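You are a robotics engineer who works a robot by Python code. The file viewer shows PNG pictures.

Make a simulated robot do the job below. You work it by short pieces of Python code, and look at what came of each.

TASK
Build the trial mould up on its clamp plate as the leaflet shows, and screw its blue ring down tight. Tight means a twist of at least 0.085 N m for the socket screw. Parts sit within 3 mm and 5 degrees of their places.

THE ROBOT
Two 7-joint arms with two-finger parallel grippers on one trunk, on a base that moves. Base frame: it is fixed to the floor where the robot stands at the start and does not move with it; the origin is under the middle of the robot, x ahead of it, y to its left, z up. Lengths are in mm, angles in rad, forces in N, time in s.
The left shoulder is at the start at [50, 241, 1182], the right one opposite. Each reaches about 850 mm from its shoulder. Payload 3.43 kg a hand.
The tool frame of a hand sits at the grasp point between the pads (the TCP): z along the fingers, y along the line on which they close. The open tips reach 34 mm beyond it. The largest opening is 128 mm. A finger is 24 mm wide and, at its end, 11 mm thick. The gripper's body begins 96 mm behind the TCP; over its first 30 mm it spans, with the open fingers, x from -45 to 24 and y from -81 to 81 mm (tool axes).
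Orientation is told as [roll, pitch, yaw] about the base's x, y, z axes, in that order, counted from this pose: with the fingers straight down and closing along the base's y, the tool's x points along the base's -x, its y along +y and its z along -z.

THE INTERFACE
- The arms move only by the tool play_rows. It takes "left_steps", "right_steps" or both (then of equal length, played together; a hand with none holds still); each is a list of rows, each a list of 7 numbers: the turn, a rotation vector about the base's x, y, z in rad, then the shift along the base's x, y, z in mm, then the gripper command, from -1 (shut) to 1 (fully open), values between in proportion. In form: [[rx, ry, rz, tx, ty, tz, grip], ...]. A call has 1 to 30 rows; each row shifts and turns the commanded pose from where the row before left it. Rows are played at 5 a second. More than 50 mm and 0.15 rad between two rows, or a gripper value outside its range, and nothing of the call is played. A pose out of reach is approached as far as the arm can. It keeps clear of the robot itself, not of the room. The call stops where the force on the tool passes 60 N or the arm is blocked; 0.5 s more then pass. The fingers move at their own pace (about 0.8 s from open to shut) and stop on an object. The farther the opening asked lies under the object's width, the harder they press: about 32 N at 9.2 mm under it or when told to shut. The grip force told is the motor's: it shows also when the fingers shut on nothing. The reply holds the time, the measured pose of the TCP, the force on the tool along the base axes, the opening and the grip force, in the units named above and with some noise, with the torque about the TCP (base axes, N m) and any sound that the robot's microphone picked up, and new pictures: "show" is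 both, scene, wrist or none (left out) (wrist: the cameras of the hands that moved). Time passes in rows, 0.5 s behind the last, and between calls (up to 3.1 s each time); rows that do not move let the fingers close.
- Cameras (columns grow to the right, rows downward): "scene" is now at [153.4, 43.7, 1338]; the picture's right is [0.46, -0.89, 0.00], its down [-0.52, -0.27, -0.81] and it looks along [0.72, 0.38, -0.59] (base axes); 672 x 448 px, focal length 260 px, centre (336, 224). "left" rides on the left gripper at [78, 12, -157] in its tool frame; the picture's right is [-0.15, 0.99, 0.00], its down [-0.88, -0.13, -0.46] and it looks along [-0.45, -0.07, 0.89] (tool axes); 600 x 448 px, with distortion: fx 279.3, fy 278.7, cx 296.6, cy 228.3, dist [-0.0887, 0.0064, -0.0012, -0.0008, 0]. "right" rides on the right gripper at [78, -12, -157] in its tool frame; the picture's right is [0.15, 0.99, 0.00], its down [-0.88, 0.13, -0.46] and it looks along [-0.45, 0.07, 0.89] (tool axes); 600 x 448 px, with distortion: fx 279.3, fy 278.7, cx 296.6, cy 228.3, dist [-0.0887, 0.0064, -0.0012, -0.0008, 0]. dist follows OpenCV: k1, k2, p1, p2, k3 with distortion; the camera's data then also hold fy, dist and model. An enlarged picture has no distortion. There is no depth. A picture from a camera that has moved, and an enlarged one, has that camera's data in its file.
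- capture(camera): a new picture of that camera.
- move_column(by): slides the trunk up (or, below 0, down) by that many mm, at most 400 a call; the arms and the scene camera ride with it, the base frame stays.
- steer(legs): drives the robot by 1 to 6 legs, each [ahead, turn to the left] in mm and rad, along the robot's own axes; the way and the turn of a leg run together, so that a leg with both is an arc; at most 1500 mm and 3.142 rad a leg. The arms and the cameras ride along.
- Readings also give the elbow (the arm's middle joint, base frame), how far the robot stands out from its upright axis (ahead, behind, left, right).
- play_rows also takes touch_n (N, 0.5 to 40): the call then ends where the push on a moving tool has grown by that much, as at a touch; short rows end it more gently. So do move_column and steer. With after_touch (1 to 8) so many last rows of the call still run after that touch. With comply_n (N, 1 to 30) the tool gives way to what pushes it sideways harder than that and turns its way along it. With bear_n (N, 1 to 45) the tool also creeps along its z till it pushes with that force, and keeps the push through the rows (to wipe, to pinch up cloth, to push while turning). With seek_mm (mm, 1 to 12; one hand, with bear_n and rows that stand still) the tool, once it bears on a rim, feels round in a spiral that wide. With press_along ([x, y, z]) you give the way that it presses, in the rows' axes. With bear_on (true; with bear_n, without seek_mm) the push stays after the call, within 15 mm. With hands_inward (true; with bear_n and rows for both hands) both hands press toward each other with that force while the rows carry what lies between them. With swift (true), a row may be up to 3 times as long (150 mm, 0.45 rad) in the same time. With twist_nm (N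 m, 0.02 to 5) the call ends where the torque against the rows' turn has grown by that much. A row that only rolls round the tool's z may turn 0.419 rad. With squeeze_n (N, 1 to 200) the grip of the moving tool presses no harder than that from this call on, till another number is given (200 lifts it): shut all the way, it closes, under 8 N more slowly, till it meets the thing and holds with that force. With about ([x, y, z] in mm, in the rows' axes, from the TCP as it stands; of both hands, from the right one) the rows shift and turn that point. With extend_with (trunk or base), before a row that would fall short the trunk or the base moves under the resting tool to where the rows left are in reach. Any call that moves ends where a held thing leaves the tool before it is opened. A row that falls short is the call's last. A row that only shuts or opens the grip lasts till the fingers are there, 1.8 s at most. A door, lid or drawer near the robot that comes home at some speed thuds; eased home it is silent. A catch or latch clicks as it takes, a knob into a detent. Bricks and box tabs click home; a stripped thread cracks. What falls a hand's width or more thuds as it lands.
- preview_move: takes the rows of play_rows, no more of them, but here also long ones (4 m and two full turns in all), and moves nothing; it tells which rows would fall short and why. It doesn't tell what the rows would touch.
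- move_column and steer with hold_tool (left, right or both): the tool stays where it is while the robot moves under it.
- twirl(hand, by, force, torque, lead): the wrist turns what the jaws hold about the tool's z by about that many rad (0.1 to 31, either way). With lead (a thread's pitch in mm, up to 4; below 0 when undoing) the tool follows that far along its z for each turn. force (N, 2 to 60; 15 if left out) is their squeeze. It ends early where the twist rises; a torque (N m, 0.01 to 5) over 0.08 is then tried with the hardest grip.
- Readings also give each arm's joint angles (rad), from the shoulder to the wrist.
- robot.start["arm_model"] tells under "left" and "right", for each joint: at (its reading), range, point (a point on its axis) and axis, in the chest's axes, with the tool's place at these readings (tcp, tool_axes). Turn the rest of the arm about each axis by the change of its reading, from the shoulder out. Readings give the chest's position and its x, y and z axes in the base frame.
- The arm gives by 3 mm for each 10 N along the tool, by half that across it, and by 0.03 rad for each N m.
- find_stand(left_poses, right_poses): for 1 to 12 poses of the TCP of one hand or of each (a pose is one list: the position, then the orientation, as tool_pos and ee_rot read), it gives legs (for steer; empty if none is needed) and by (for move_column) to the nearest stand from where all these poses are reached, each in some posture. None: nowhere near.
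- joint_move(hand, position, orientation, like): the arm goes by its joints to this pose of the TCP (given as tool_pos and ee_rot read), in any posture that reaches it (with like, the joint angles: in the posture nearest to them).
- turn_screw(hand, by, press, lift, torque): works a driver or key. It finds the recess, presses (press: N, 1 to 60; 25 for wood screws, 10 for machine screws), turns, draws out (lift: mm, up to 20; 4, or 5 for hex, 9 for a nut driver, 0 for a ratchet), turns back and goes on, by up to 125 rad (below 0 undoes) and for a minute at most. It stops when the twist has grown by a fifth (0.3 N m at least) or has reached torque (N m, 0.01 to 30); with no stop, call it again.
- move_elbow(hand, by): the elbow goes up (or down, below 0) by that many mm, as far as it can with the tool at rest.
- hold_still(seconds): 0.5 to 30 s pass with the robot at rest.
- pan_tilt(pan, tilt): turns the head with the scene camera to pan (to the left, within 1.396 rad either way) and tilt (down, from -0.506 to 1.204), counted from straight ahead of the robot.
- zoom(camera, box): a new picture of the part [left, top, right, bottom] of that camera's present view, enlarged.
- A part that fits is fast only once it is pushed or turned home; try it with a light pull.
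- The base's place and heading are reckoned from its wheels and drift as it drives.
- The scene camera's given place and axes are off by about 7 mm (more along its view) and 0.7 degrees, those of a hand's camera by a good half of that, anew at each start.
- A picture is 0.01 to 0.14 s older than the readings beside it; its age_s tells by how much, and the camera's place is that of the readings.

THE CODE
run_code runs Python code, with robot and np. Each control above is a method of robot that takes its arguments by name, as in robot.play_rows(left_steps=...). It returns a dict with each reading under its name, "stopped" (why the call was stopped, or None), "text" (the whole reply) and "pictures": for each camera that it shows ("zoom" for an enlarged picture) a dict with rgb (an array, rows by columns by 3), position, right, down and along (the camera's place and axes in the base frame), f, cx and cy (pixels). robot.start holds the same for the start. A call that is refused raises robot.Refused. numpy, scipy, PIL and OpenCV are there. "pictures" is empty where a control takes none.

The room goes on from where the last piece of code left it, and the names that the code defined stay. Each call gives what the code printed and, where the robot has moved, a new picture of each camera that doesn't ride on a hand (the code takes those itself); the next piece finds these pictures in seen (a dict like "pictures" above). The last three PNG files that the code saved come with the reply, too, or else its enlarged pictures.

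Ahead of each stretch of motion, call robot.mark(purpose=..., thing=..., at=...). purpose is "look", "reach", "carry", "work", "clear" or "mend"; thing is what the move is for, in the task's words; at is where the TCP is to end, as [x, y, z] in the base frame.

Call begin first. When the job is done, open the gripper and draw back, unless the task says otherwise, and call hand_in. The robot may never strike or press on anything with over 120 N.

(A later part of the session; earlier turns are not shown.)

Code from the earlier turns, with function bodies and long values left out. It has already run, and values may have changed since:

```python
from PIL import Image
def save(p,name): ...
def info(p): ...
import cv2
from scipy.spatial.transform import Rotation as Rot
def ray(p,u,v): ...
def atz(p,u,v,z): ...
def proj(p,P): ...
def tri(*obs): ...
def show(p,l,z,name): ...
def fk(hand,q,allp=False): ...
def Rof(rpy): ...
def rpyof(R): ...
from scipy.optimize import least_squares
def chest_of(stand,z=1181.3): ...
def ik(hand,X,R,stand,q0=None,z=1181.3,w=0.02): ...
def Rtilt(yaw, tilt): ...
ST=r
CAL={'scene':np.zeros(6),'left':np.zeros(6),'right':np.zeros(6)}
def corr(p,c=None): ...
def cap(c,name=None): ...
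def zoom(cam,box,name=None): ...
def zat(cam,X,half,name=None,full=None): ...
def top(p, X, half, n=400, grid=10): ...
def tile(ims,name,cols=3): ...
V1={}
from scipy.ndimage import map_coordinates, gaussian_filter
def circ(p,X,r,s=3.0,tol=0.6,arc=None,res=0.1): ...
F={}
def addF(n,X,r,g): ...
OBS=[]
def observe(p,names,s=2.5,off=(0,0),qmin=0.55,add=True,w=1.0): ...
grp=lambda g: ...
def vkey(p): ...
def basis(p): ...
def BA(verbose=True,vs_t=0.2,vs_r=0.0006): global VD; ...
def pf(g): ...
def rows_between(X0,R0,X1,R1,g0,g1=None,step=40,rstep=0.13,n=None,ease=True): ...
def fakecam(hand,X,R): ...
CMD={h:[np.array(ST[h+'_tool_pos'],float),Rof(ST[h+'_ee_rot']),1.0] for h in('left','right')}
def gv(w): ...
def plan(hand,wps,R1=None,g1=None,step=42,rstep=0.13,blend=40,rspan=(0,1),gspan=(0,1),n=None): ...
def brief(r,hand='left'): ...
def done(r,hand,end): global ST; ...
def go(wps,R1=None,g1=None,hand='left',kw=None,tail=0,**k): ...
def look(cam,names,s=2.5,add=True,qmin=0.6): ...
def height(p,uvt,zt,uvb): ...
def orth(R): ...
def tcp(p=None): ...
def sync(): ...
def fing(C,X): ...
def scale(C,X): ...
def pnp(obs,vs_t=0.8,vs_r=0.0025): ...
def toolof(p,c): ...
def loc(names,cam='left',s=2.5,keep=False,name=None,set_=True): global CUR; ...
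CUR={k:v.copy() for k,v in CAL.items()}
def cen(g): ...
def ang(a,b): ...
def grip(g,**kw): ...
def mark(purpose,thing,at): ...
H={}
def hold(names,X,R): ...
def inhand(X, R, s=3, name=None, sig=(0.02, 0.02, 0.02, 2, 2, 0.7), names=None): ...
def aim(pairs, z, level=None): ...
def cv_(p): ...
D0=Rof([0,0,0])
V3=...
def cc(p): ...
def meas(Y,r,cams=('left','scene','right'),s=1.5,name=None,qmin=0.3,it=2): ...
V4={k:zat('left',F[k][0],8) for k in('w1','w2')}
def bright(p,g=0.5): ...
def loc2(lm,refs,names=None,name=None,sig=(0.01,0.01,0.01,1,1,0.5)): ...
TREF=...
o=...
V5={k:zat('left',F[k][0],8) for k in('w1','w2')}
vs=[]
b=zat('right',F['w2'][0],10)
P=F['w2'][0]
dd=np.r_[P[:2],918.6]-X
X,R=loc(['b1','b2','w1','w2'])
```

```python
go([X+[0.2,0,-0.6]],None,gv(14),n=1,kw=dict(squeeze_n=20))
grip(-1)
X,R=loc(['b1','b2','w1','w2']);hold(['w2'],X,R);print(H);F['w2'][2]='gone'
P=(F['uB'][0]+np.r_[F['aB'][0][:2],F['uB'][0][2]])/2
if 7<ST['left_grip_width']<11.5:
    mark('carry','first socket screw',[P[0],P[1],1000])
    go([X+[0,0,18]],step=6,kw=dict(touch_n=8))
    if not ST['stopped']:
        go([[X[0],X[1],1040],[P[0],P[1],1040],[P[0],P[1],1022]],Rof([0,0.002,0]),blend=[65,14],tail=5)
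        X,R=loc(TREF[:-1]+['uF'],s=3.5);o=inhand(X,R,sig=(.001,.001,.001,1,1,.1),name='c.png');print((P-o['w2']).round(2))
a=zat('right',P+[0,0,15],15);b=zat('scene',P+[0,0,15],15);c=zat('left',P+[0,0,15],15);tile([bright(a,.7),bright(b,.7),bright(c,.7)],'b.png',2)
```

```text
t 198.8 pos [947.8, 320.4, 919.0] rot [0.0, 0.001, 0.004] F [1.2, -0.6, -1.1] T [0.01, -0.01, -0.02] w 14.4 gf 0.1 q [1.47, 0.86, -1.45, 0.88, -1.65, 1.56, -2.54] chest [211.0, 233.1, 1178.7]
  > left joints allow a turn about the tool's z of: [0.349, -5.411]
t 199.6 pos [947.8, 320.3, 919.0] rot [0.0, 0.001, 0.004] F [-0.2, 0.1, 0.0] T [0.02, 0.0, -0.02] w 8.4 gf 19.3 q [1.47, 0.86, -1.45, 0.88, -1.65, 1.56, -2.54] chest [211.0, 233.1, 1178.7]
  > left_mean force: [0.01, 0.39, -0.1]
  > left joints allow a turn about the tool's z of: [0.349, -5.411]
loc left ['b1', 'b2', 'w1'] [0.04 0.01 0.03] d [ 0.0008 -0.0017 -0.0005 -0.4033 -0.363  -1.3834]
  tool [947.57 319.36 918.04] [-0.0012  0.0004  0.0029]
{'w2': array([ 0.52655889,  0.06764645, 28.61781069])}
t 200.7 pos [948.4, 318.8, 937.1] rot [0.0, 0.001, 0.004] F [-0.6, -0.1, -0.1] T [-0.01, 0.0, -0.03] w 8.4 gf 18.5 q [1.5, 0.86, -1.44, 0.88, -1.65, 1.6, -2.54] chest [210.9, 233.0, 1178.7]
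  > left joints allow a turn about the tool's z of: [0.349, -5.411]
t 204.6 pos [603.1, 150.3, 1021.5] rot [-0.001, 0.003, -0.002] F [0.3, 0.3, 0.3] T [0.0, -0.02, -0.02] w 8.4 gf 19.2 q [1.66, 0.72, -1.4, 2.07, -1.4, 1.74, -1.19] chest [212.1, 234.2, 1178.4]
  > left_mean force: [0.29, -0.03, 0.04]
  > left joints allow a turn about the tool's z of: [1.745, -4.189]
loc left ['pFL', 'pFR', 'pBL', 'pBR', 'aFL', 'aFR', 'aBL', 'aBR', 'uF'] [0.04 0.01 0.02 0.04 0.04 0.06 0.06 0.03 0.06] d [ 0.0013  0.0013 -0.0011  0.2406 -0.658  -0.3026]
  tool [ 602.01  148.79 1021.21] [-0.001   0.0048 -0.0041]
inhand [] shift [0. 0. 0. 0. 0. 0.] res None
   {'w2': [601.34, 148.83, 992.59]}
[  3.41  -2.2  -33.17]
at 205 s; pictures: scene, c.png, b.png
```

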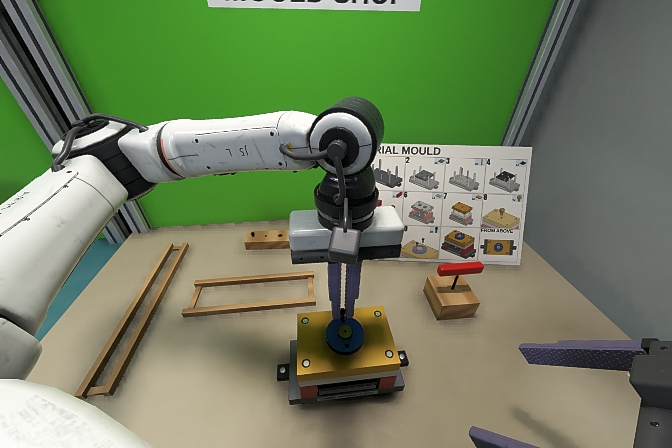

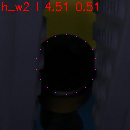

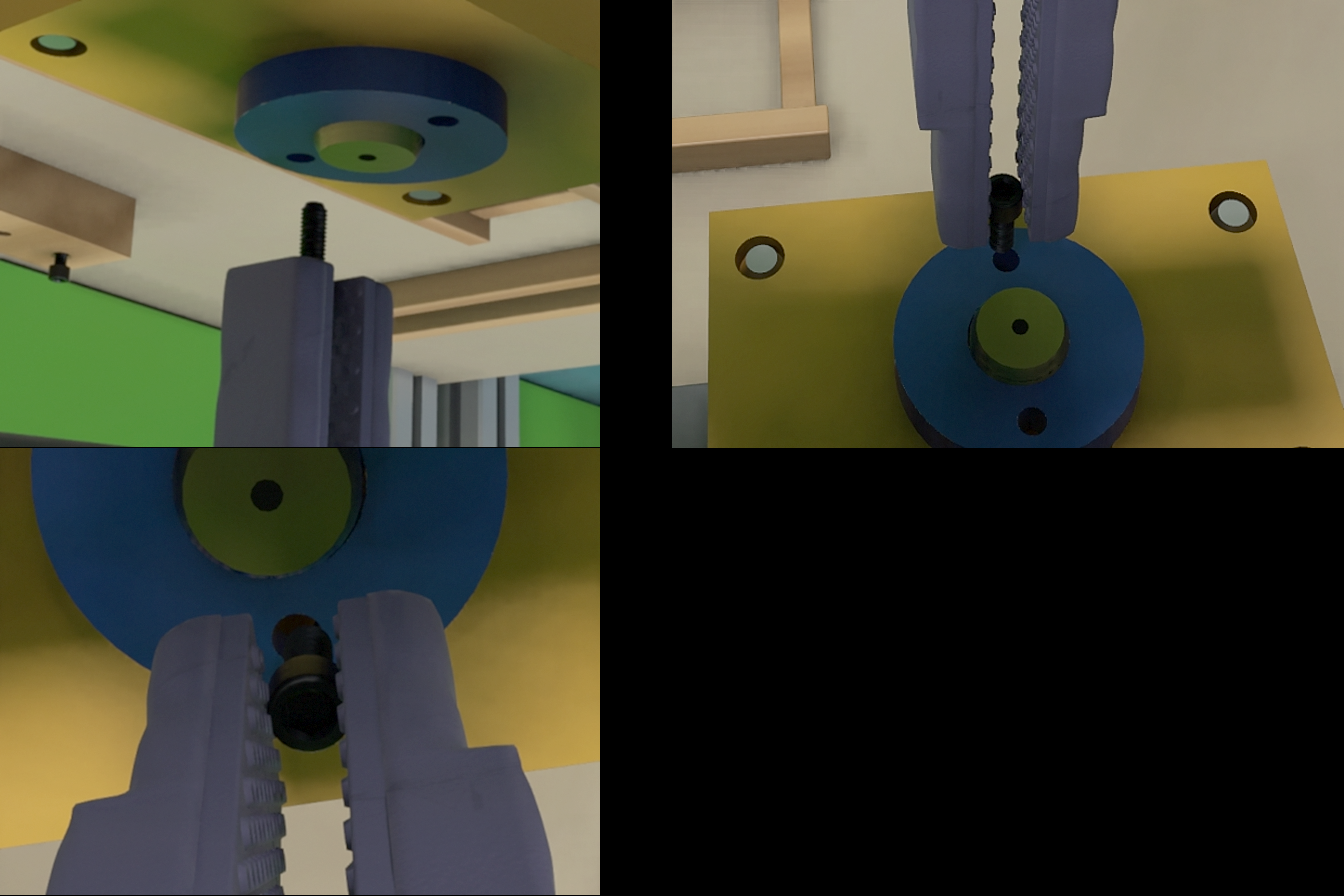

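```python
RREF=['pFR','pBR','aFR','aBR','uF','b2'];SREF=['pFL','pFR','pBL','pBR','aFL','aFR','aBL','aBR']
loc(RREF,'right');TIP=H['w2']+[0,0,21.6];tip=X+R@TIP;print(tip.round(2),proj(cc(a),[tip,tip+[0,0,12]]).round(1))
dd=P+[0,0,3]-tip
go([X+dd*[0.7,0.7,1]],n=2,tail=2)
X,R=loc(TREF[:-1]+['uF']);tip=X+R@TIP;print('to go',(P-tip).round(2))
a=zat('right',P+[0,0,5],15);c=zat('left',P+[0,0,5],10);tile([bright(a,.7),bright(c,.7)],'b.png',2)
```

```text
loc right ['pFR', 'pBR', 'aFR', 'aBR', 'uF', 'b2'] [0.1  0.02 0.02 0.03 0.06 0.04] d [-0.0002 -0.0011  0.0003  0.7936  0.2779  0.2146]
[601.24 148.81 970.99] [[314.7 205.2]
 [312.4 256.7]]
t 205.5 pos [605.3, 145.6, 1013.2] rot [-0.001, 0.003, -0.002] F [0.1, -0.6, 0.2] T [0.03, 0.0, 0.01] w 8.4 gf 18.6 q [1.64, 0.72, -1.41, 2.06, -1.42, 1.72, -1.2] chest [212.1, 234.2, 1178.4]
  > left_mean force: [-0.19, -0.11, -0.27]
  > left joints allow a turn about the tool's z of: [1.745, -4.189]
loc left ['pFL', 'pFR', 'pBL', 'pBR', 'aFL', 'aFR', 'aBL', 'aBR', 'uF'] [0.09 0.07 0.01 0.06 0.03 0.03 0.02 0.02 0.08] d [ 0.0006  0.0021 -0.0006  1.139  -0.626  -0.9574]
  tool [ 605.39  146.67 1012.75] [-0.0007  0.0041 -0.004 ]
to go [ 0.1  -0.08 -3.12]
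at 206 s; pictures: scene, b.png
```

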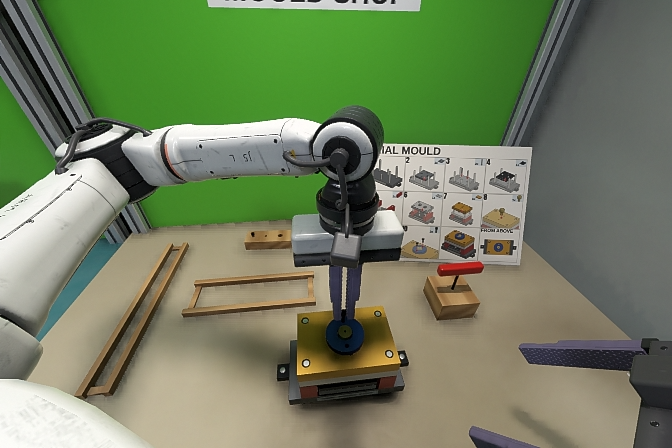

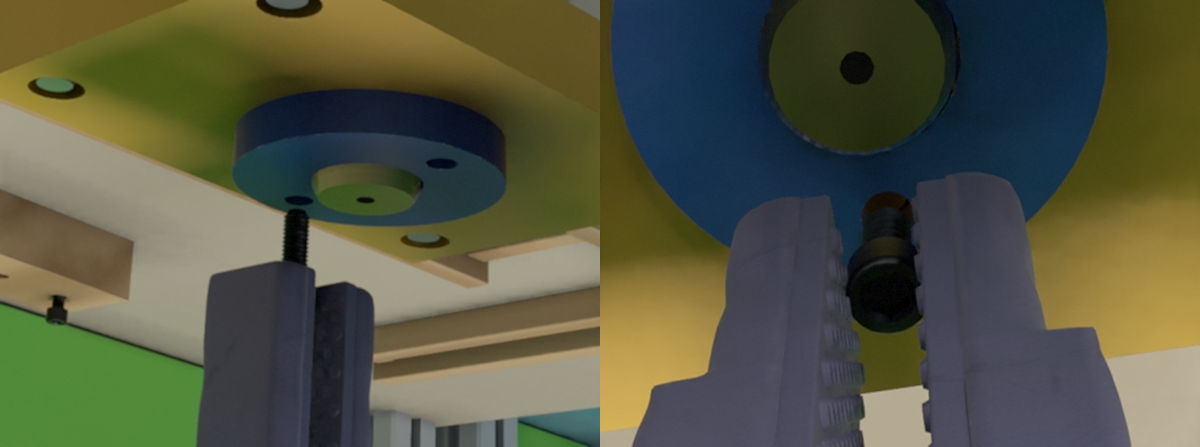

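```python
Xa=X+[-0.1,0.05,-1.5]
go([Xa,Xa+[0,0,-13.2]],blend=0.2,step=1.5,kw=dict(touch_n=3.5),tail=2)
X,R=loc(TREF[:-1]+['uF']);tip=X+R@TIP;print('to go',(P-tip).round(2),'finger tips z',(X+R@[0,0,34])[2])
a=zat('right',P+[0,0,5],15);c=zat('left',P+[0,0,5],10);tile([bright(a,.7),bright(c,.7)],'b.png',2)
```

```text
t 208.7 pos [605.6, 146.2, 998.8] rot [-0.003, 0.003, -0.002] F [0.3, -1.0, -1.2] T [-0.03, -0.02, -0.05] w 8.4 gf 18.9 q [1.61, 0.72, -1.43, 2.07, -1.46, 1.7, -1.2] chest [212.1, 234.0, 1178.4]
  > left_mean force: [1.04, -1.79, -0.95]
  > left joints allow a turn about the tool's z of: [1.745, -4.189]
  > stopped in row 14 (left hand): the force on the tool changed by as much as was asked; the commanded pose now lies on the row's line, as far along as the tool got
loc left ['pFL', 'pFR', 'pBL', 'pBR', 'aFL', 'aFR', 'aBL', 'aBR', 'uF'] [0.05 0.02 0.04 0.13 0.03 0.05 0.04 0.07 0.04] d [ 0.002   0.0006 -0.0022  0.1883 -0.9133  0.3563]
  tool [605.33 146.35 998.18] [-0.0011  0.0025 -0.0048]
to go [ 0.08  0.27 11.46] finger tips z 964.1764257599964
at 209 s; pictures: scene, b.png
```

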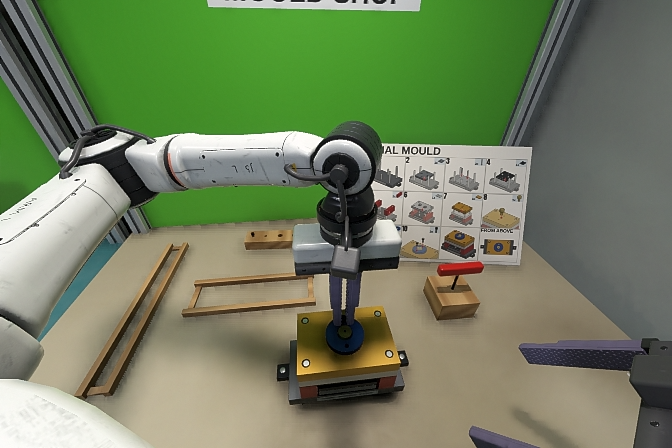

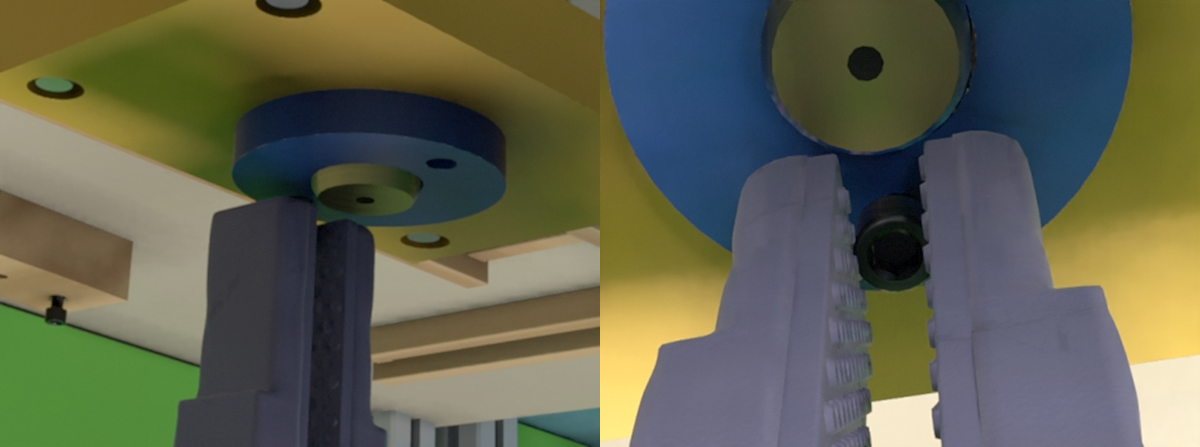

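```python
addF('hB',X+R@H['w2'],4.72,'heads')
P=F['w1'][0]
mark('clear','first socket screw',[X[0],X[1],1018])
grip(gv(22))
go([X+[0,0,20]],n=2)
mark('reach','second socket screw',[P[0],P[1],919])
go([[X[0],X[1],1034],[P[0],P[1],1010],[P[0],P[1],936]],D0,blend=[14,50],tail=4)
X,R=loc(['b1','b2','w1'],s=3.5,name='c.png');print(R.T@(P-X))
dd=np.r_[P[:2],918.4]-X
if np.linalg.norm(dd[:2])<5:
    go([X+dd*[0.7,0.7,1]],None,gv(17),step=8,tail=2)
    X,R=loc(['b1','b2','w1']);print(R.T@(P-X))
a=zat('left',P,8);b=zat('right',F['hB'][0],10);tile([bright(a,.7),bright(b,.7)],'a.png')
```

```text
t 209.5 pos [605.7, 146.4, 998.8] rot [-0.003, 0.003, -0.002] F [0.7, -0.5, -0.3] T [-0.01, 0.01, 0.0] w 21.6 gf 0.1 q [1.61, 0.72, -1.43, 2.07, -1.46, 1.7, -1.21] chest [212.1, 234.2, 1178.4]
  > left_mean force: [-0.05, -0.11, -0.42]
  > left joints allow a turn about the tool's z of: [1.745, -4.189]
t 210.3 pos [605.9, 146.2, 1019.7] rot [-0.003, 0.002, -0.002] F [-0.1, 0.2, -0.6] T [-0.01, 0.01, 0.0] w 21.6 gf 0.0 q [1.65, 0.72, -1.4, 2.06, -1.41, 1.74, -1.2] chest [212.1, 234.1, 1178.4]
  > left joints allow a turn about the tool's z of: [1.745, -4.189]
t 214.0 pos [946.0, 353.7, 937.9] rot [-0.003, 0.003, -0.002] F [0.5, 0.0, -0.4] T [0.02, 0.0, -0.01] w 21.6 gf 0.0 q [1.49, 0.94, -1.42, 0.93, -1.65, 1.61, -2.58] chest [212.1, 234.1, 1178.0]
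  > left_mean force: [0.01, -0.52, 0.16]
  > left joints allow a turn about the tool's z of: [0.349, -5.585]
loc left ['b1', 'b2', 'w1'] [0.01 0.01 0.  ] d [-0.001   0.0007 -0.0006  0.3719  0.4168  0.0097]
  tool [945.64 352.39 936.89] [-0.0021  0.0015 -0.0038]
[-2.91185201  2.0904809  47.45196894]
t 215.1 pos [950.8, 354.5, 918.8] rot [-0.004, 0.003, 0.005] F [0.1, 1.0, 0.8] T [0.01, 0.03, 0.02] w 18.6 gf 0.0 q [1.45, 0.93, -1.43, 0.89, -1.65, 1.57, -2.6] chest [212.0, 234.2, 1178.0]
  > left_mean force: [-0.13, 0.28, -0.25]
  > left joints allow a turn about the tool's z of: [0.349, -5.585]
loc left ['b1', 'b2', 'w1'] [0.02 0.02 0.02] d [ 0.0011 -0.0022 -0.0016 -0.6739 -0.6322 -0.5384]
  tool [950.04 354.65 917.94] [-0.0045  0.0052  0.004 ]
[ 1.40923275 -0.14741591 28.52136059]
at 215 s; pictures: scene, c.png, a.png
```

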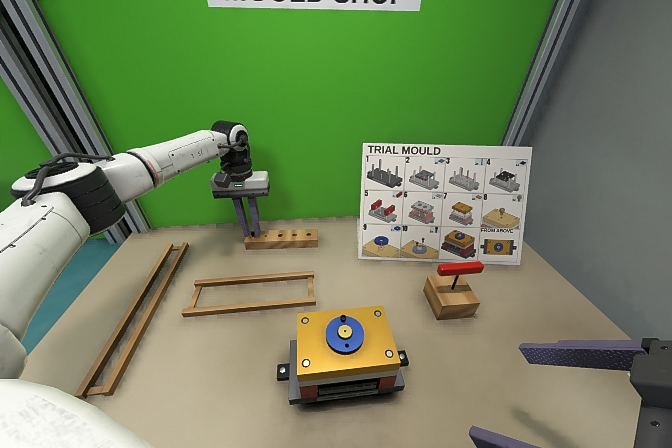

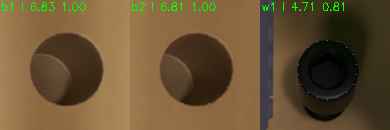

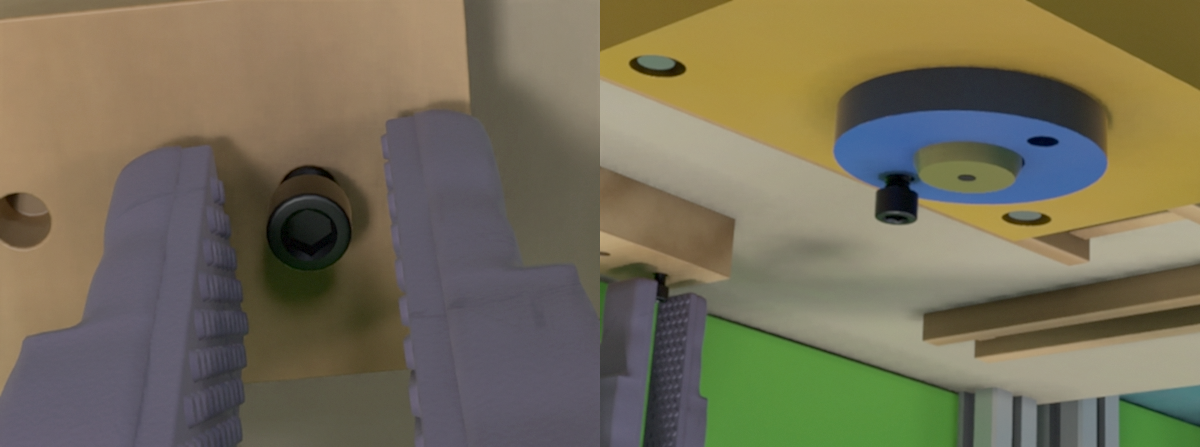

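```python
loc(SREF,'scene');loc(['pFR','pBR','aFR','aBR','b2'],'right');F['uF'][0]=meas(F['uF'][0],3.35,cams=('scene','right'))
go([X+[-0.6,0,0.3]],None,gv(14),n=1)
grip(-1)
X,R=loc(['b1','b2','w1']);hold(['w1'],X,R);print(H);F['w1'][2]='gone';H['w1'][1]=0.03
TIP=H['w1']+R.T@np.array([0,0,-21.6]);Rg=R
P=(F['uF'][0]+np.r_[F['aF'][0][:2],F['uF'][0][2]])/2
if 7<ST['left_grip_width']<11.5:
    mark('carry','second socket screw',[P[0],P[1],998])
    go([X+[0,0,18]],step=6,kw=dict(touch_n=8))
    if not ST['stopped']:
        Q=P-Rg@TIP
        go([[X[0],X[1],1046],[Q[0],Q[1],1046],[Q[0],Q[1],1022]],Rg,blend=[65,16],tail=5)
        X,R=loc(TREF[:-1],s=3.5);tip=X+R@TIP;print('to go',(P-tip).round(2))
        dd=P+[0,0,3]-tip
        go([X+dd*[0.7,0.7,1]],n=2,tail=2)
        X,R=loc(TREF[:-1]);tip=X+R@TIP;print('to go',(P-tip).round(2))
loc(['pFR','pBR','aFR','aBR','b2'],'right')
a=zat('right',P+[0,0,5],15);c=zat('left',P+[0,0,5],10);tile([bright(a,.7),bright(c,.7)],'b.png',2);print(proj(cc(a),[P,tip,tip+[0,0,12]]).round(1))
```

```text
loc scene ['pFL', 'pFR', 'pBL', 'pBR', 'aFL', 'aFR', 'aBL', 'aBR'] [0.03 0.06 0.05 0.08 0.02 0.06 0.07 0.09] d [ 0.      0.0004  0.0004 -0.0702  0.0972 -0.0056]
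loc right ['pFR', 'pBR', 'aFR', 'aBR'] [0.03 0.05 0.03 0.04] d [-0.0001  0.0004  0.0011  0.3389  0.278  -0.1696]
meas [562.58 146.2  959.55] [0.01 0.01] [('scene', [562.61, 146.19, 959.53], np.float64(3.35), 1.0), ('right', [562.6, 146.22, 959.53], np.float64(3.16), 0.61)]
t 215.7 pos [950.8, 354.5, 918.7] rot [-0.004, 0.003, 0.005] F [-0.9, 0.9, 0.5] T [-0.02, 0.01, 0.0] w 13.8 gf 0.1 q [1.45, 0.93, -1.43, 0.89, -1.65, 1.57, -2.6] chest [212.1, 234.2, 1178.0]
  > left joints allow a turn about the tool's z of: [0.349, -5.585]
t 216.3 pos [950.8, 354.4, 918.7] rot [-0.004, 0.003, 0.005] F [0.1, -0.1, 0.1] T [0.01, -0.04, -0.01] w 8.5 gf 20.8 q [1.45, 0.93, -1.43, 0.89, -1.65, 1.57, -2.6] chest [212.1, 234.2, 1178.0]
  > left_mean force: [0.12, -0.13, -0.05]
  > left joints allow a turn about the tool's z of: [0.349, -5.585]
loc left ['b1', 'b2', 'w1'] [0.02 0.   0.02] d [ 0.0011 -0.0021 -0.0014 -0.5865 -0.5956 -0.7388]
  tool [950.02 354.68 918.05] [-0.0041  0.005   0.0038]
{'w1': array([ 1.39914083, -0.18638354, 28.62777573])}
t 217.5 pos [951.1, 356.2, 936.2] rot [-0.004, 0.001, 0.005] F [-0.4, 0.0, 0.1] T [-0.01, 0.01, 0.0] w 8.5 gf 20.7 q [1.49, 0.93, -1.42, 0.9, -1.66, 1.6, -2.59] chest [212.1, 234.2, 1178.0]
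  > left joints allow a turn about the tool's z of: [0.349, -5.585]
t 221.5 pos [565.8, 147.1, 1020.6] rot [-0.002, 0.003, 0.005] F [-0.2, -0.1, -0.4] T [-0.01, 0.0, 0.02] w 8.5 gf 20.5 q [1.68, 0.67, -1.4, 2.15, -1.37, 1.71, -1.05] chest [212.1, 234.1, 1178.9]
  > left_mean force: [-0.07, -0.01, -0.03]
  > left joints allow a turn about the tool's z of: [1.92, -4.538]
loc left ['pFL', 'pFR', 'pBL', 'pBR', 'aFL', 'aFR', 'aBL', 'aBR'] [0.04 0.06 0.04 0.12 0.01 0.05 0.07 0.07] d [ 0.0009  0.0016  0.0018  1.0327 -1.0164 -0.4315]
  tool [ 564.14  148.05 1021.25] [-0.001   0.0036  0.0043]
to go [  0.03  -2.01 -11.48]
t 222.6 pos [564.9, 145.5, 1013.7] rot [-0.004, 0.003, 0.005] F [0.8, -0.8, 0.0] T [-0.04, -0.02, 0.02] w 8.5 gf 21.1 q [1.66, 0.67, -1.42, 2.16, -1.39, 1.7, -1.05] chest [212.1, 234.1, 1178.9]
  > left_mean force: [-0.28, -0.14, -0.22]
  > left joints allow a turn about the tool's z of: [1.92, -4.538]
loc left ['pFL', 'pFR', 'pBL', 'pBR', 'aFL', 'aFR', 'aBL', 'aBR'] [0.01 0.06 0.06 0.07 0.03 0.06 0.03 0.08] d [-0.0017  0.0013  0.0001  0.5759  0.7145  0.8689]
  tool [ 564.04  146.26 1013.78] [-0.0024  0.0027  0.004 ]
to go [ 0.08 -0.16 -4.01]
loc right ['pFR', 'pBR', 'aFR', 'aBR'] [0.09 0.05 0.08 0.04] d [-0.0002  0.0004  0.001   0.3583  0.2466 -0.1973]
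[[293.6 197.5]
 [294.1 215.3]
 [293.4 269.4]]
at 223 s; pictures: scene, b.png
```

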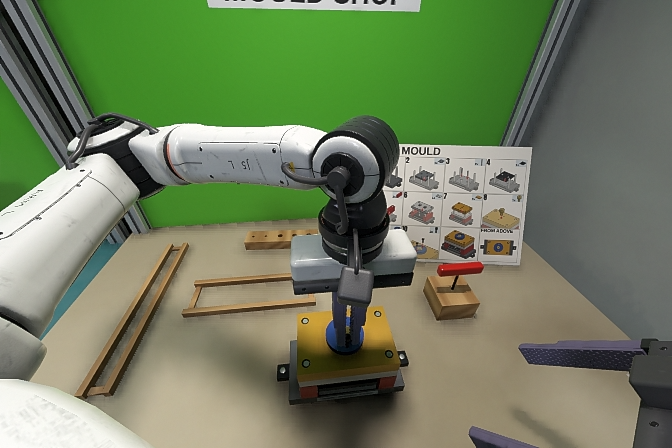

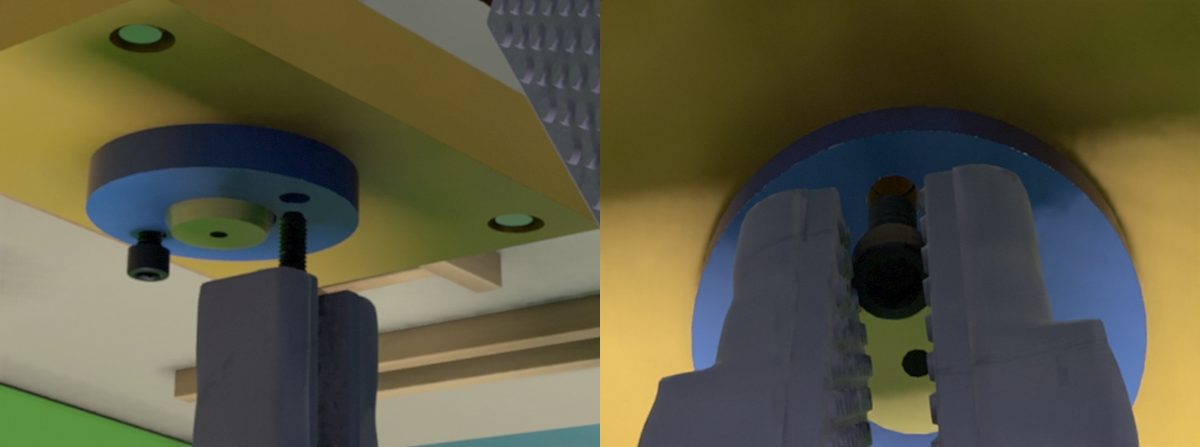

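```python
go([X+[0,0,-15.6]],step=1.5,kw=dict(touch_n=3.5),tail=2)
X,R=loc(TREF[:-1]);tip=X+R@TIP;print('to go',(P-tip).round(2),'finger tips z',(X+R@[0,0,34])[2])
a=zat('right',P+[0,0,5],15);c=zat('left',P+[0,0,5],10);tile([bright(a,.7),bright(c,.7)],'b.png',2)
loc(SREF+['b1','b2'],'scene');loc(['pFR','pBR','aFR','aBR','b2'],'right')
KS=zat('scene',[700,-100,935],60);KR=zat('right',[700,-100,920],70);KC=dict(CUR);tile([KS['rgb'],KR['rgb']],'a.png')
```

```text
t 226.0 pos [565.5, 145.0, 998.2] rot [-0.004, 0.003, 0.005] F [-0.5, -0.3, 1.1] T [-0.06, -0.03, 0.03] w 8.5 gf 21.0 q [1.63, 0.67, -1.44, 2.17, -1.43, 1.68, -1.05] chest [211.3, 232.3, 1180.5]
  > left joints allow a turn about the tool's z of: [1.92, -4.014]
  > stopped in row 14 (left hand): the force on the tool changed by as much as was asked; the commanded pose now lies on the row's line, as far along as the tool got
loc left ['pFL', 'pFR', 'pBL', 'pBR', 'aFL', 'aFR', 'aBL', 'aBR'] [0.07 0.03 0.05 0.12 0.05 0.05 0.05 0.09] d [ 0.0004  0.0012 -0.0005  0.386  -0.9594 -0.0773]
  tool [564.01 145.99 998.21] [-0.0022  0.0032  0.0041]
to go [ 0.13  0.11 11.56] finger tips z 964.2074540629652
loc scene ['pFL', 'pFR', 'pBL', 'pBR', 'aFL', 'aFR', 'aBL', 'aBR', 'b1', 'b2'] [0.02 0.05 0.04 0.08 0.04 0.04 0.04 0.08 0.06 0.1 ] d [ 0.0002  0.0007  0.0002 -0.2429  0.0977 -0.0053]
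loc right ['pFR', 'pBR', 'aFR', 'aBR'] [0.1  0.02 0.07 0.04] d [-0.0002  0.0003  0.0009  0.2904  0.2218 -0.1565]
at 226 s; pictures: scene, b.png, a.png
```

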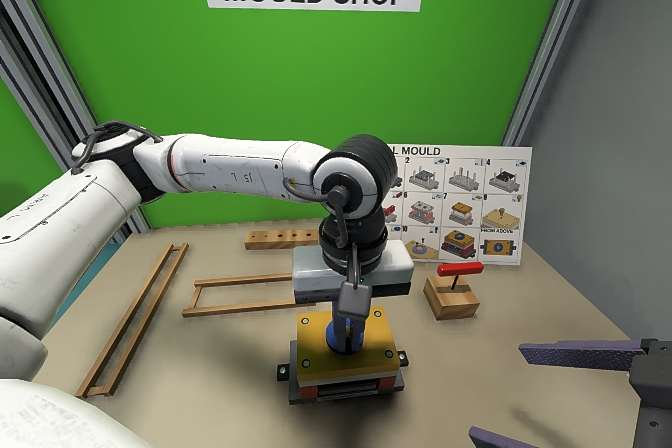

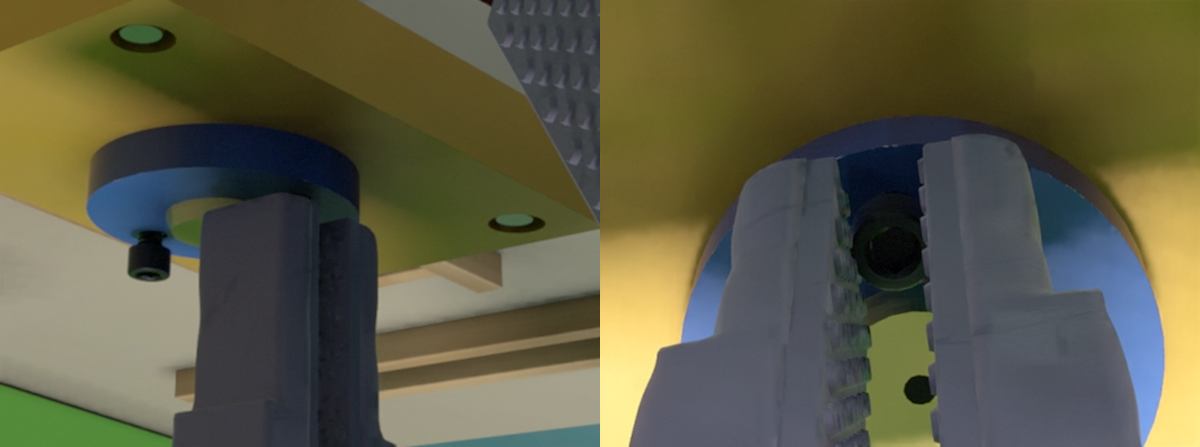

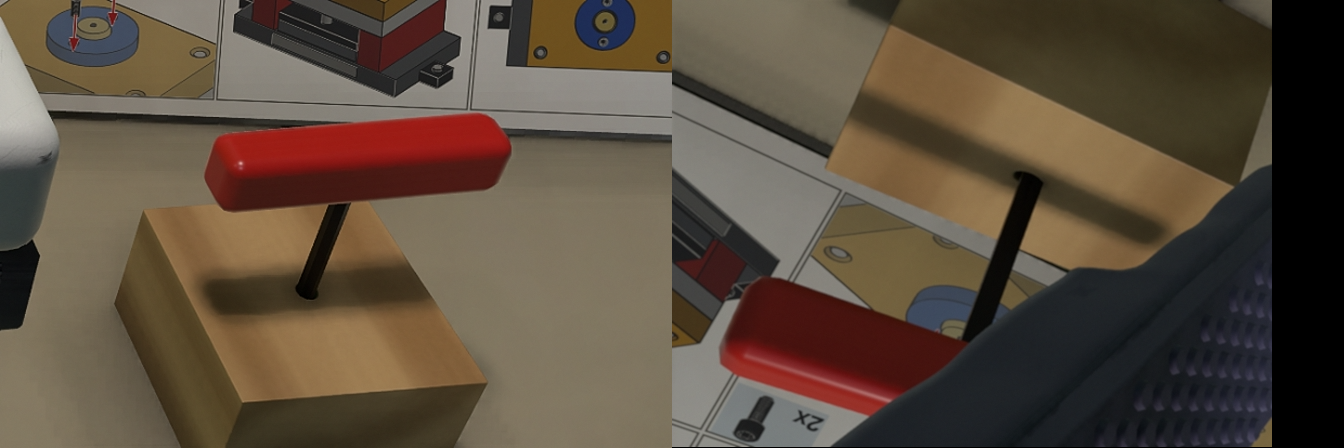

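```python
addF('hF',X+R@H['w1'],4.72,'heads')
a,b=corr(KS,KC['scene']),corr(KR,KC['right'])
KH,e=tri((a,307.5,292),(b,355.5,177));print('hole',KH.round(1),e)
print('FR',tri((a,487,382),(b,218,26)),'FL',tri((a,243,403),(b,566,186)))
print('BL',atz(a,146,210,KH[2]).round(1),'BR',atz(b,154,167,KH[2]).round(1))
# rounded box fit of the handle to its outlines
def redmask(p):
    im=np.asarray(p['rgb']).astype(float);m=((im[...,0]>1.9*im[...,1])&(im[...,0]>1.9*im[...,2])&(im[...,0]>30)).astype(np.uint8)
    m=cv2.morphologyEx(m,cv2.MORPH_CLOSE,np.ones((7,7),np.uint8));cs,_=cv2.findContours(m,cv2.RETR_EXTERNAL,cv2.CHAIN_APPROX_NONE)
    return max(cs,key=cv2.contourArea)[:,0,:].astype(float)
def sil(v,q,uv):
    c=v[:3];Rb=Rot.from_rotvec(v[3:6]).as_matrix();hs=v[6:9]-v[9]
    C=c+np.array([[i,j,k] for i in(-1,1) for j in(-1,1) for k in(-1,1)])*hs@Rb.T
    P_=proj(q,C);dep=(C-q['position'])@q['along'];rr=v[9]*q['f']/dep
    th=np.linspace(0,2*np.pi,720,endpoint=False);N=np.stack([np.cos(th),np.sin(th)],1)
    xy=(P_-[q['cx'],q['cy']])/q['f'];sup=(P_@N.T+rr[:,None]*np.sqrt(1+(xy@N.T)**2)).max(0)
    return (uv@N.T-sup).max(1)*dep.mean()/q['f']
views=[(a,redmask(KS)[::4]),(b,redmask(KR)[::4]),(cv_(V1['left','key']),redmask(V1['left','key'])[::4]),(cv_(V1['right','key']),redmask(V1['right','key'])[::4])]
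v0=np.r_[KH[0],KH[1],945,0,0,0,9,45,10,4]
s=least_squares(lambda v:np.concatenate([sil(v,q,uv) for q,uv in views]),v0,loss='soft_l1',f_scale=1,x_scale=[1,1,1,.02,.02,.02,1,1,1,1])
s=least_squares(lambda v:np.concatenate([sil(v,q,uv) for q,uv in views]+[v[3:5]*10]),s.x,loss='cauchy',f_scale=.25,x_scale=[1,1,1,.02,.02,.02,1,1,1,1]);KV=s.x;print(KV.round(3),np.median(np.abs(s.fun)))
```

```text
hole [ 696.9 -102.3  899.1] [0.2883572533299152, 0.2883572533300281]
FR (array([ 657.2058668 , -141.44062652,  899.47128751]), [0.1640891290968635, 0.16408912909679754]) FL (array([657.48211901, -62.2753822 , 898.85142915]), [0.4037535592696411, 0.4037535592695601])
BL [737.2 -63.7 899.1] BR [ 735.2 -141.8  899.1]
[ 697.35  -100.87   959.954   -0.015   -0.017   -0.003   -6.04    43.382    9.572    0.441] 0.1328666525089689
at 226 s; pictures: none, as the robot has not moved
```

```python
v0=np.r_[697,-102,959,0,0,0,7,45,10,4]
vw=[views[0],(b,np.array([u for u in views[1][1] if u[0]<215])),(views[3][0],views[3][1]),views[2]]
s=least_squares(lambda v:np.concatenate([sil(v,q,uv) for q,uv in vw]+[v[3:5]*10]),v0,loss='cauchy',f_scale=.3,x_scale=[1,1,1,.02,.02,.02,1,1,1,1],bounds=([680,-120,930,-.1,-.1,-.2,5,35,6,2.5],[710,-80,990,.1,.1,.2,14,55,16,5]));KV=s.x;print(KV.round(3),np.median(np.abs(s.fun)))
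RK=Rof([0,0,np.pi/2+KV[5]]);XK=KV[:3]+[0,0,6]
W=[(X,R),(X+[0,0,50],R),(XK+[0,0,75],RK),(XK,RK),(XK+[0,0,65],RK),([640,20,1100],RK),([605,146,1100],RK),([605,146,1075],RK),([563,146,1075],RK),([563,146,1075],D0)]
rows=sum([rows_between(np.array(W[i][0],float),W[i][1],W[i+1][0],W[i+1][1],1,n=3) for i in range(len(W)-1)],[])
print(robot.preview_move(left_steps=rows)['text'])
```

```text
[ 697.213 -100.557  960.102   -0.012   -0.008   -0.001    7.575   43.778   10.03     2.506] 0.14151729732001378
every row is in reach
at 226 s; pictures: scene
```

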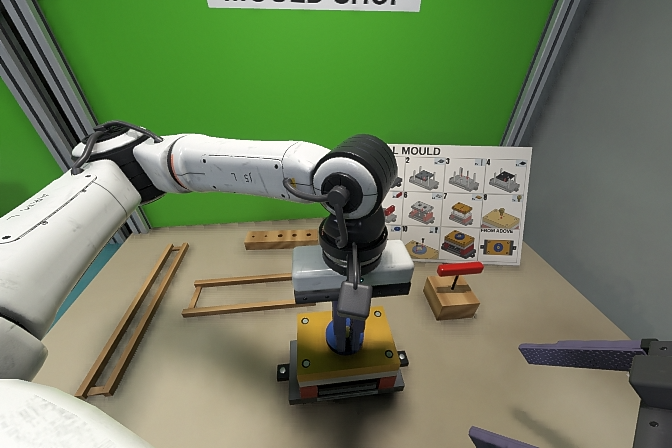

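```python
mark('clear','second socket screw',[X[0],X[1],1018])
grip(gv(22))
go([X+[0,0,22]],n=2)
XK=np.array([697.2,-101.3,966.])
mark('reach','T-handle hex key',XK)
go([[X[0],X[1],1045],[680,20,1055],[XK[0],XK[1],1050],[XK[0],XK[1],1018]],RK,gv(36),blend=[12,60,20],rspan=(0.05,0.9),rstep=0.145,tail=4,kw=dict(squeeze_n=200))
X,R=loc(TREF[:-1],s=4,name='c.png')
KL=zat('left',[697,-101,950],55);KC['left']=CUR['left'];tile([cap('left')['rgb'],KL['rgb']],'a.png')
a=zat('right',[584,146,965],25);b=zat('scene',[584,146,965],25);tile([bright(a,.7),bright(b,.7)],'b.png')
```

```text
t 226.7 pos [565.6, 145.1, 998.2] rot [-0.004, 0.003, 0.005] F [0.3, -0.2, -0.1] T [0.01, 0.0, 0.0] w 22.2 gf 0.0 q [1.63, 0.67, -1.44, 2.17, -1.43, 1.68, -1.05] chest [211.4, 232.4, 1180.4]
  > left_mean force: [-0.29, -0.36, -0.03]
  > left joints allow a turn about the tool's z of: [1.92, -4.014]
t 227.5 pos [564.1, 145.9, 1022.2] rot [-0.005, 0.001, 0.005] F [-0.1, -0.2, -0.1] T [-0.01, -0.02, -0.02] w 22.2 gf 0.0 q [1.67, 0.66, -1.4, 2.15, -1.37, 1.72, -1.04] chest [211.4, 232.3, 1180.4]
  > left joints allow a turn about the tool's z of: [1.92, -4.538]
t 231.4 pos [698.4, -102.4, 1018.6] rot [0.001, 0.002, 1.569] F [1.4, -0.3, 0.0] T [0.0, 0.02, 0.0] w 35.7 gf 0.1 q [1.7, -0.19, -1.55, 0.49, -1.51, 1.68, -0.3] chest [211.4, 232.3, 1180.4]
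  > left_mean force: [-0.04, 0.05, -0.2]
  > left joints allow a turn about the tool's z of: [2.618, -3.316]
loc left [] [] d [0. 0. 0. 0. 0. 0.]
  tool [ 698.4  -101.86 1017.65] [0.0014 0.0018 1.5719]
at 231 s; pictures: scene, c.png, a.png, b.png
```

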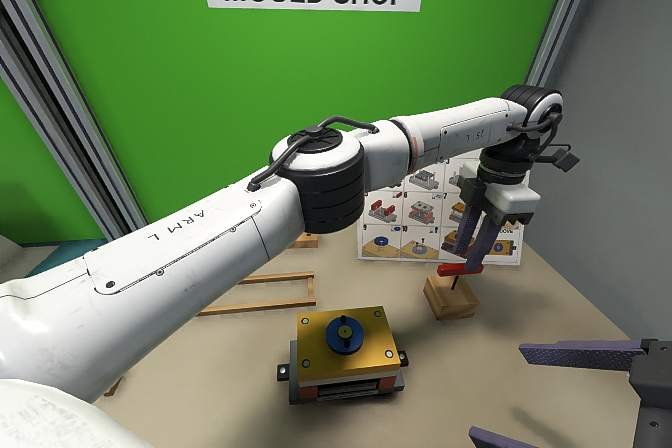

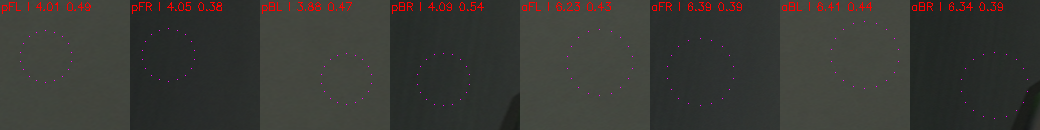

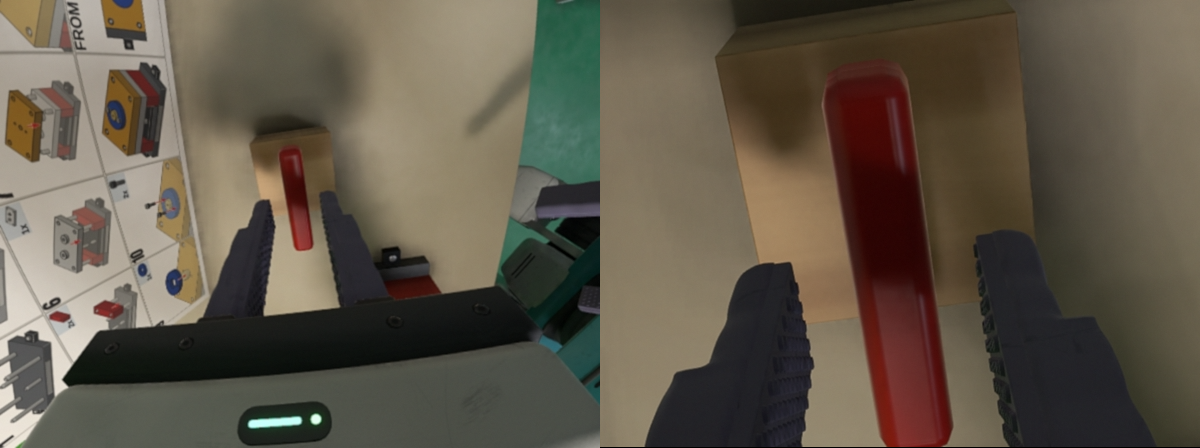

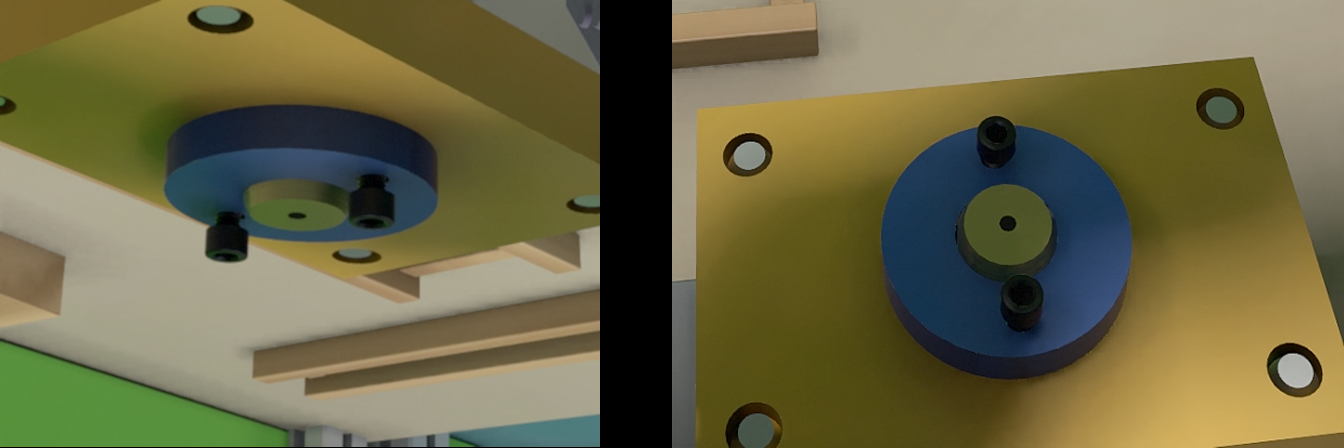

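```python
KL=zat('left',[697,-101,965],55)
tile([top(KL,[697,-102,899.1],55,n=550),top(KL,[697,-102,968],55,n=550)],'a.png')
loc(SREF,'scene');loc(['pFR','pBR','aFR','aBR','bt'],'right')
def shaft(p,P0,P1,c=None,w=6,n=25):
    # centre line of a dark rod near the segment P0-P1: returns rays' pixel points
    q=corr(p,CUR[p['cam']] if c is None else c);g=gaussian_filter(np.sqrt(np.asarray(p['rgb']).astype(float).mean(2)+4),0.7)
    A,B=proj(q,[P0,P1]);d=(B-A)/np.linalg.norm(B-A);nn=np.array([-d[1],d[0]]);sc=q['f']/np.dot(np.array(P0)-q['position'],q['along'])
    t=np.linspace(-w*sc*1.3,w*sc*1.3,241);out=[]
    for u in np.linspace(0,1,n):
        c_=A+(B-A)*u;v=map_coordinates(g,[c_[1]+t*nn[1],c_[0]+t*nn[0]],order=3);dv=np.gradient(v);i,j=dv.argmin(),dv.argmax()
        if i<j and 4<(t[j]-t[i])/sc<8.5:out.append(c_+nn*(t[i]+t[j])/2)
    return q,np.array(out)
def fitline(obs,z0):
    def res(v):
        e=[];P=np.array([v[0],v[1],z0]);D=np.array([v[2],v[3],1])
        for q,uv in obs:
            for u in uv:
                o,d=ray(q,*u);nn=np.cross(d,D);e.append((P-o)@nn/np.linalg.norm(nn))
        return np.array(e)
    s=least_squares(res,[600,0,0,0]);s=least_squares(res,s.x,loss='cauchy',f_scale=.1);return s.x,np.median(np.abs(s.fun)),[len(o[1]) for o in obs]
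a=zat('scene',KH+[0,0,30],30);b=zat('right',KH+[0,0,30],30);tile([a['rgb'],b['rgb']],'b.png')
ob=[shaft(a,KH+[0,0,8],KH+[0,0,38]),shaft(b,KH+[0,0,4],KH+[0,0,42])];print(fitline(ob,960),fitline(ob,899)[0])
for n in('hB','hF'):print(F[n][0].round(2));meas(F[n][0],4.72,cams=('scene','right'),s=0.8)
```

```text
loc scene ['pFL', 'pFR', 'pBL', 'pBR', 'aFL', 'aFR', 'aBL', 'aBR'] [0.03 0.07 0.05 0.09 0.   0.06 0.01 0.12] d [-0.0003  0.0003  0.0002 -0.0362 -0.0669  0.0278]
loc right ['pFR', 'pBR', 'aFR', 'aBR', 'bt'] [0.07 0.06 0.04 0.03 0.3 ] d [-0.0001 -0.0009  0.0009  0.731   0.2701  0.379 ]
(array([696.0580673 , -99.75311379,  -0.00844082,   0.02099628]), np.float64(0.013629960362359358), [25, 25]) [ 696.57295709 -101.03388693   -0.00844082    0.02099628]
[604.73 146.39 969.56]
meas [604.9  146.41 968.98] [0.03 0.03] [('scene', [604.92, 146.39, 968.98], np.float64(4.69), 0.88), ('right', [604.84, 146.38, 968.98], np.float64(4.71), 0.61)]
[562.52 145.95 969.58]
meas [562.91 145.88 969.03] [0.01 0.01] [('scene', [562.9, 145.89, 969.03], np.float64(4.6), 0.68), ('right', [562.93, 145.88, 969.03], np.float64(4.7), 0.43)]
at 231 s; pictures: a.png, b.png
```

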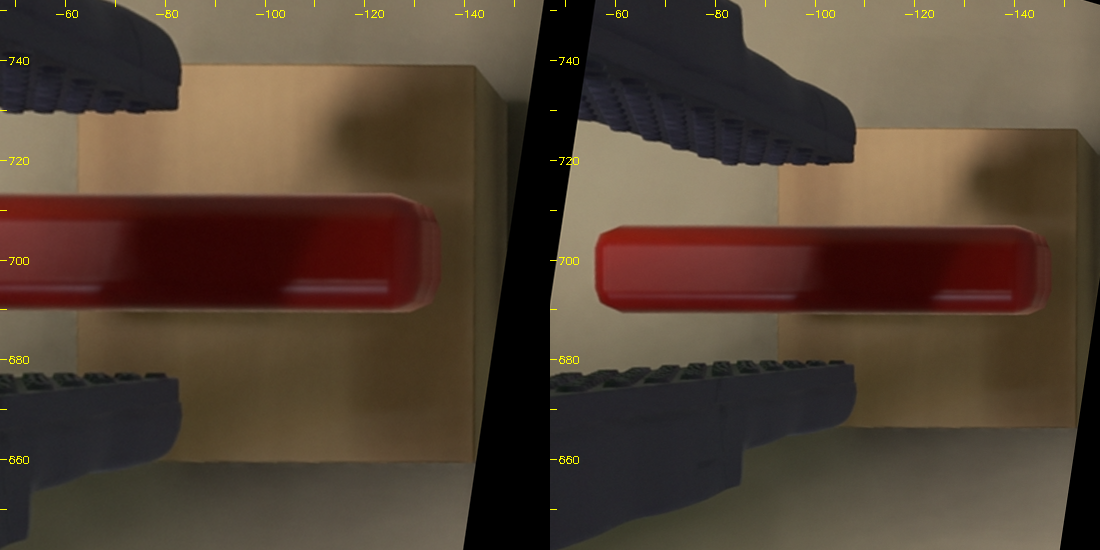

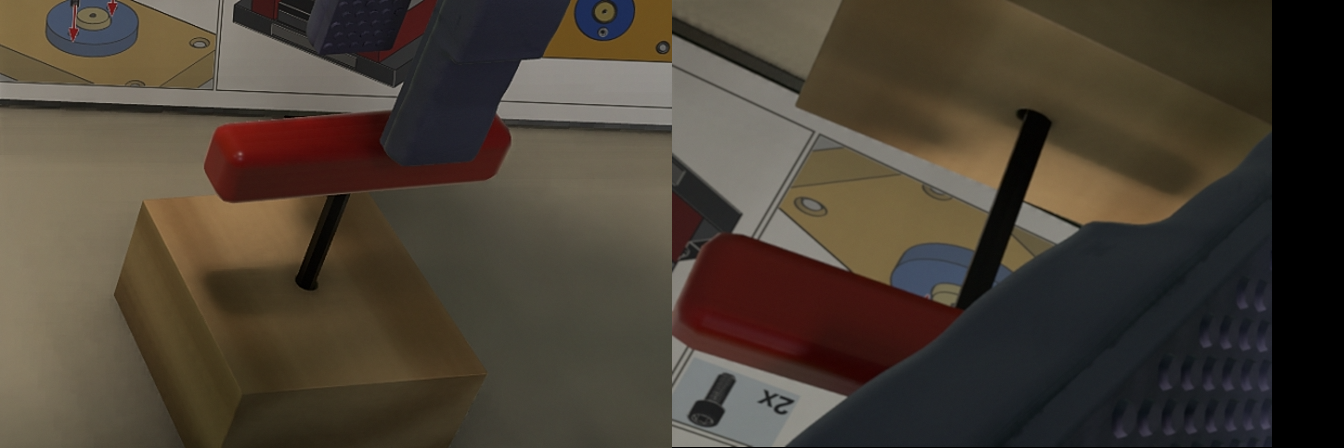

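```python
F['hB'][0]=np.array([604.9,146.41,969.0]);F['hF'][0]=np.array([562.88,145.92,969.0])
CMD['left'][0]=X+[-2.4,0.5,0];X=CMD['left'][0]
RKg=Rot.from_rotvec([-0.020,-0.007,0]).as_matrix()@Rof([0,0,np.pi/2]);XK=np.array([696.0,-99.65,966.])
go([XK],RKg,gv(28),step=18,tail=3)
X,R=loc([],set_=False)
KL2=zat('left',[697,-101,960],55);tile([top(KL2,[697,-102,899.1],55,n=550),top(KL2,[697,-102,968],55,n=550)],'a.png')
a=zat('scene',KH+[0,0,45],45);b=zat('right',KH+[0,0,30],30);tile([a['rgb'],b['rgb']],'b.png')
```

```text
t 232.9 pos [698.3, -98.7, 968.1] rot [-0.008, 0.016, 1.571] F [0.7, 0.6, -0.5] T [-0.02, 0.02, 0.0] w 27.7 gf 0.0 q [1.62, -0.11, -1.58, 0.65, -1.54, 1.58, -0.22] chest [211.4, 232.4, 1180.4]
  > left_mean force: [0.35, -0.01, -0.28]
  > left joints allow a turn about the tool's z of: [2.793, -3.142]
loc left [] [] d [0. 0. 0. 0. 0. 0.]
  tool [698.76 -99.53 967.45] [-0.0087  0.0152  1.5683]
at 233 s; pictures: scene, a.png, b.png
```

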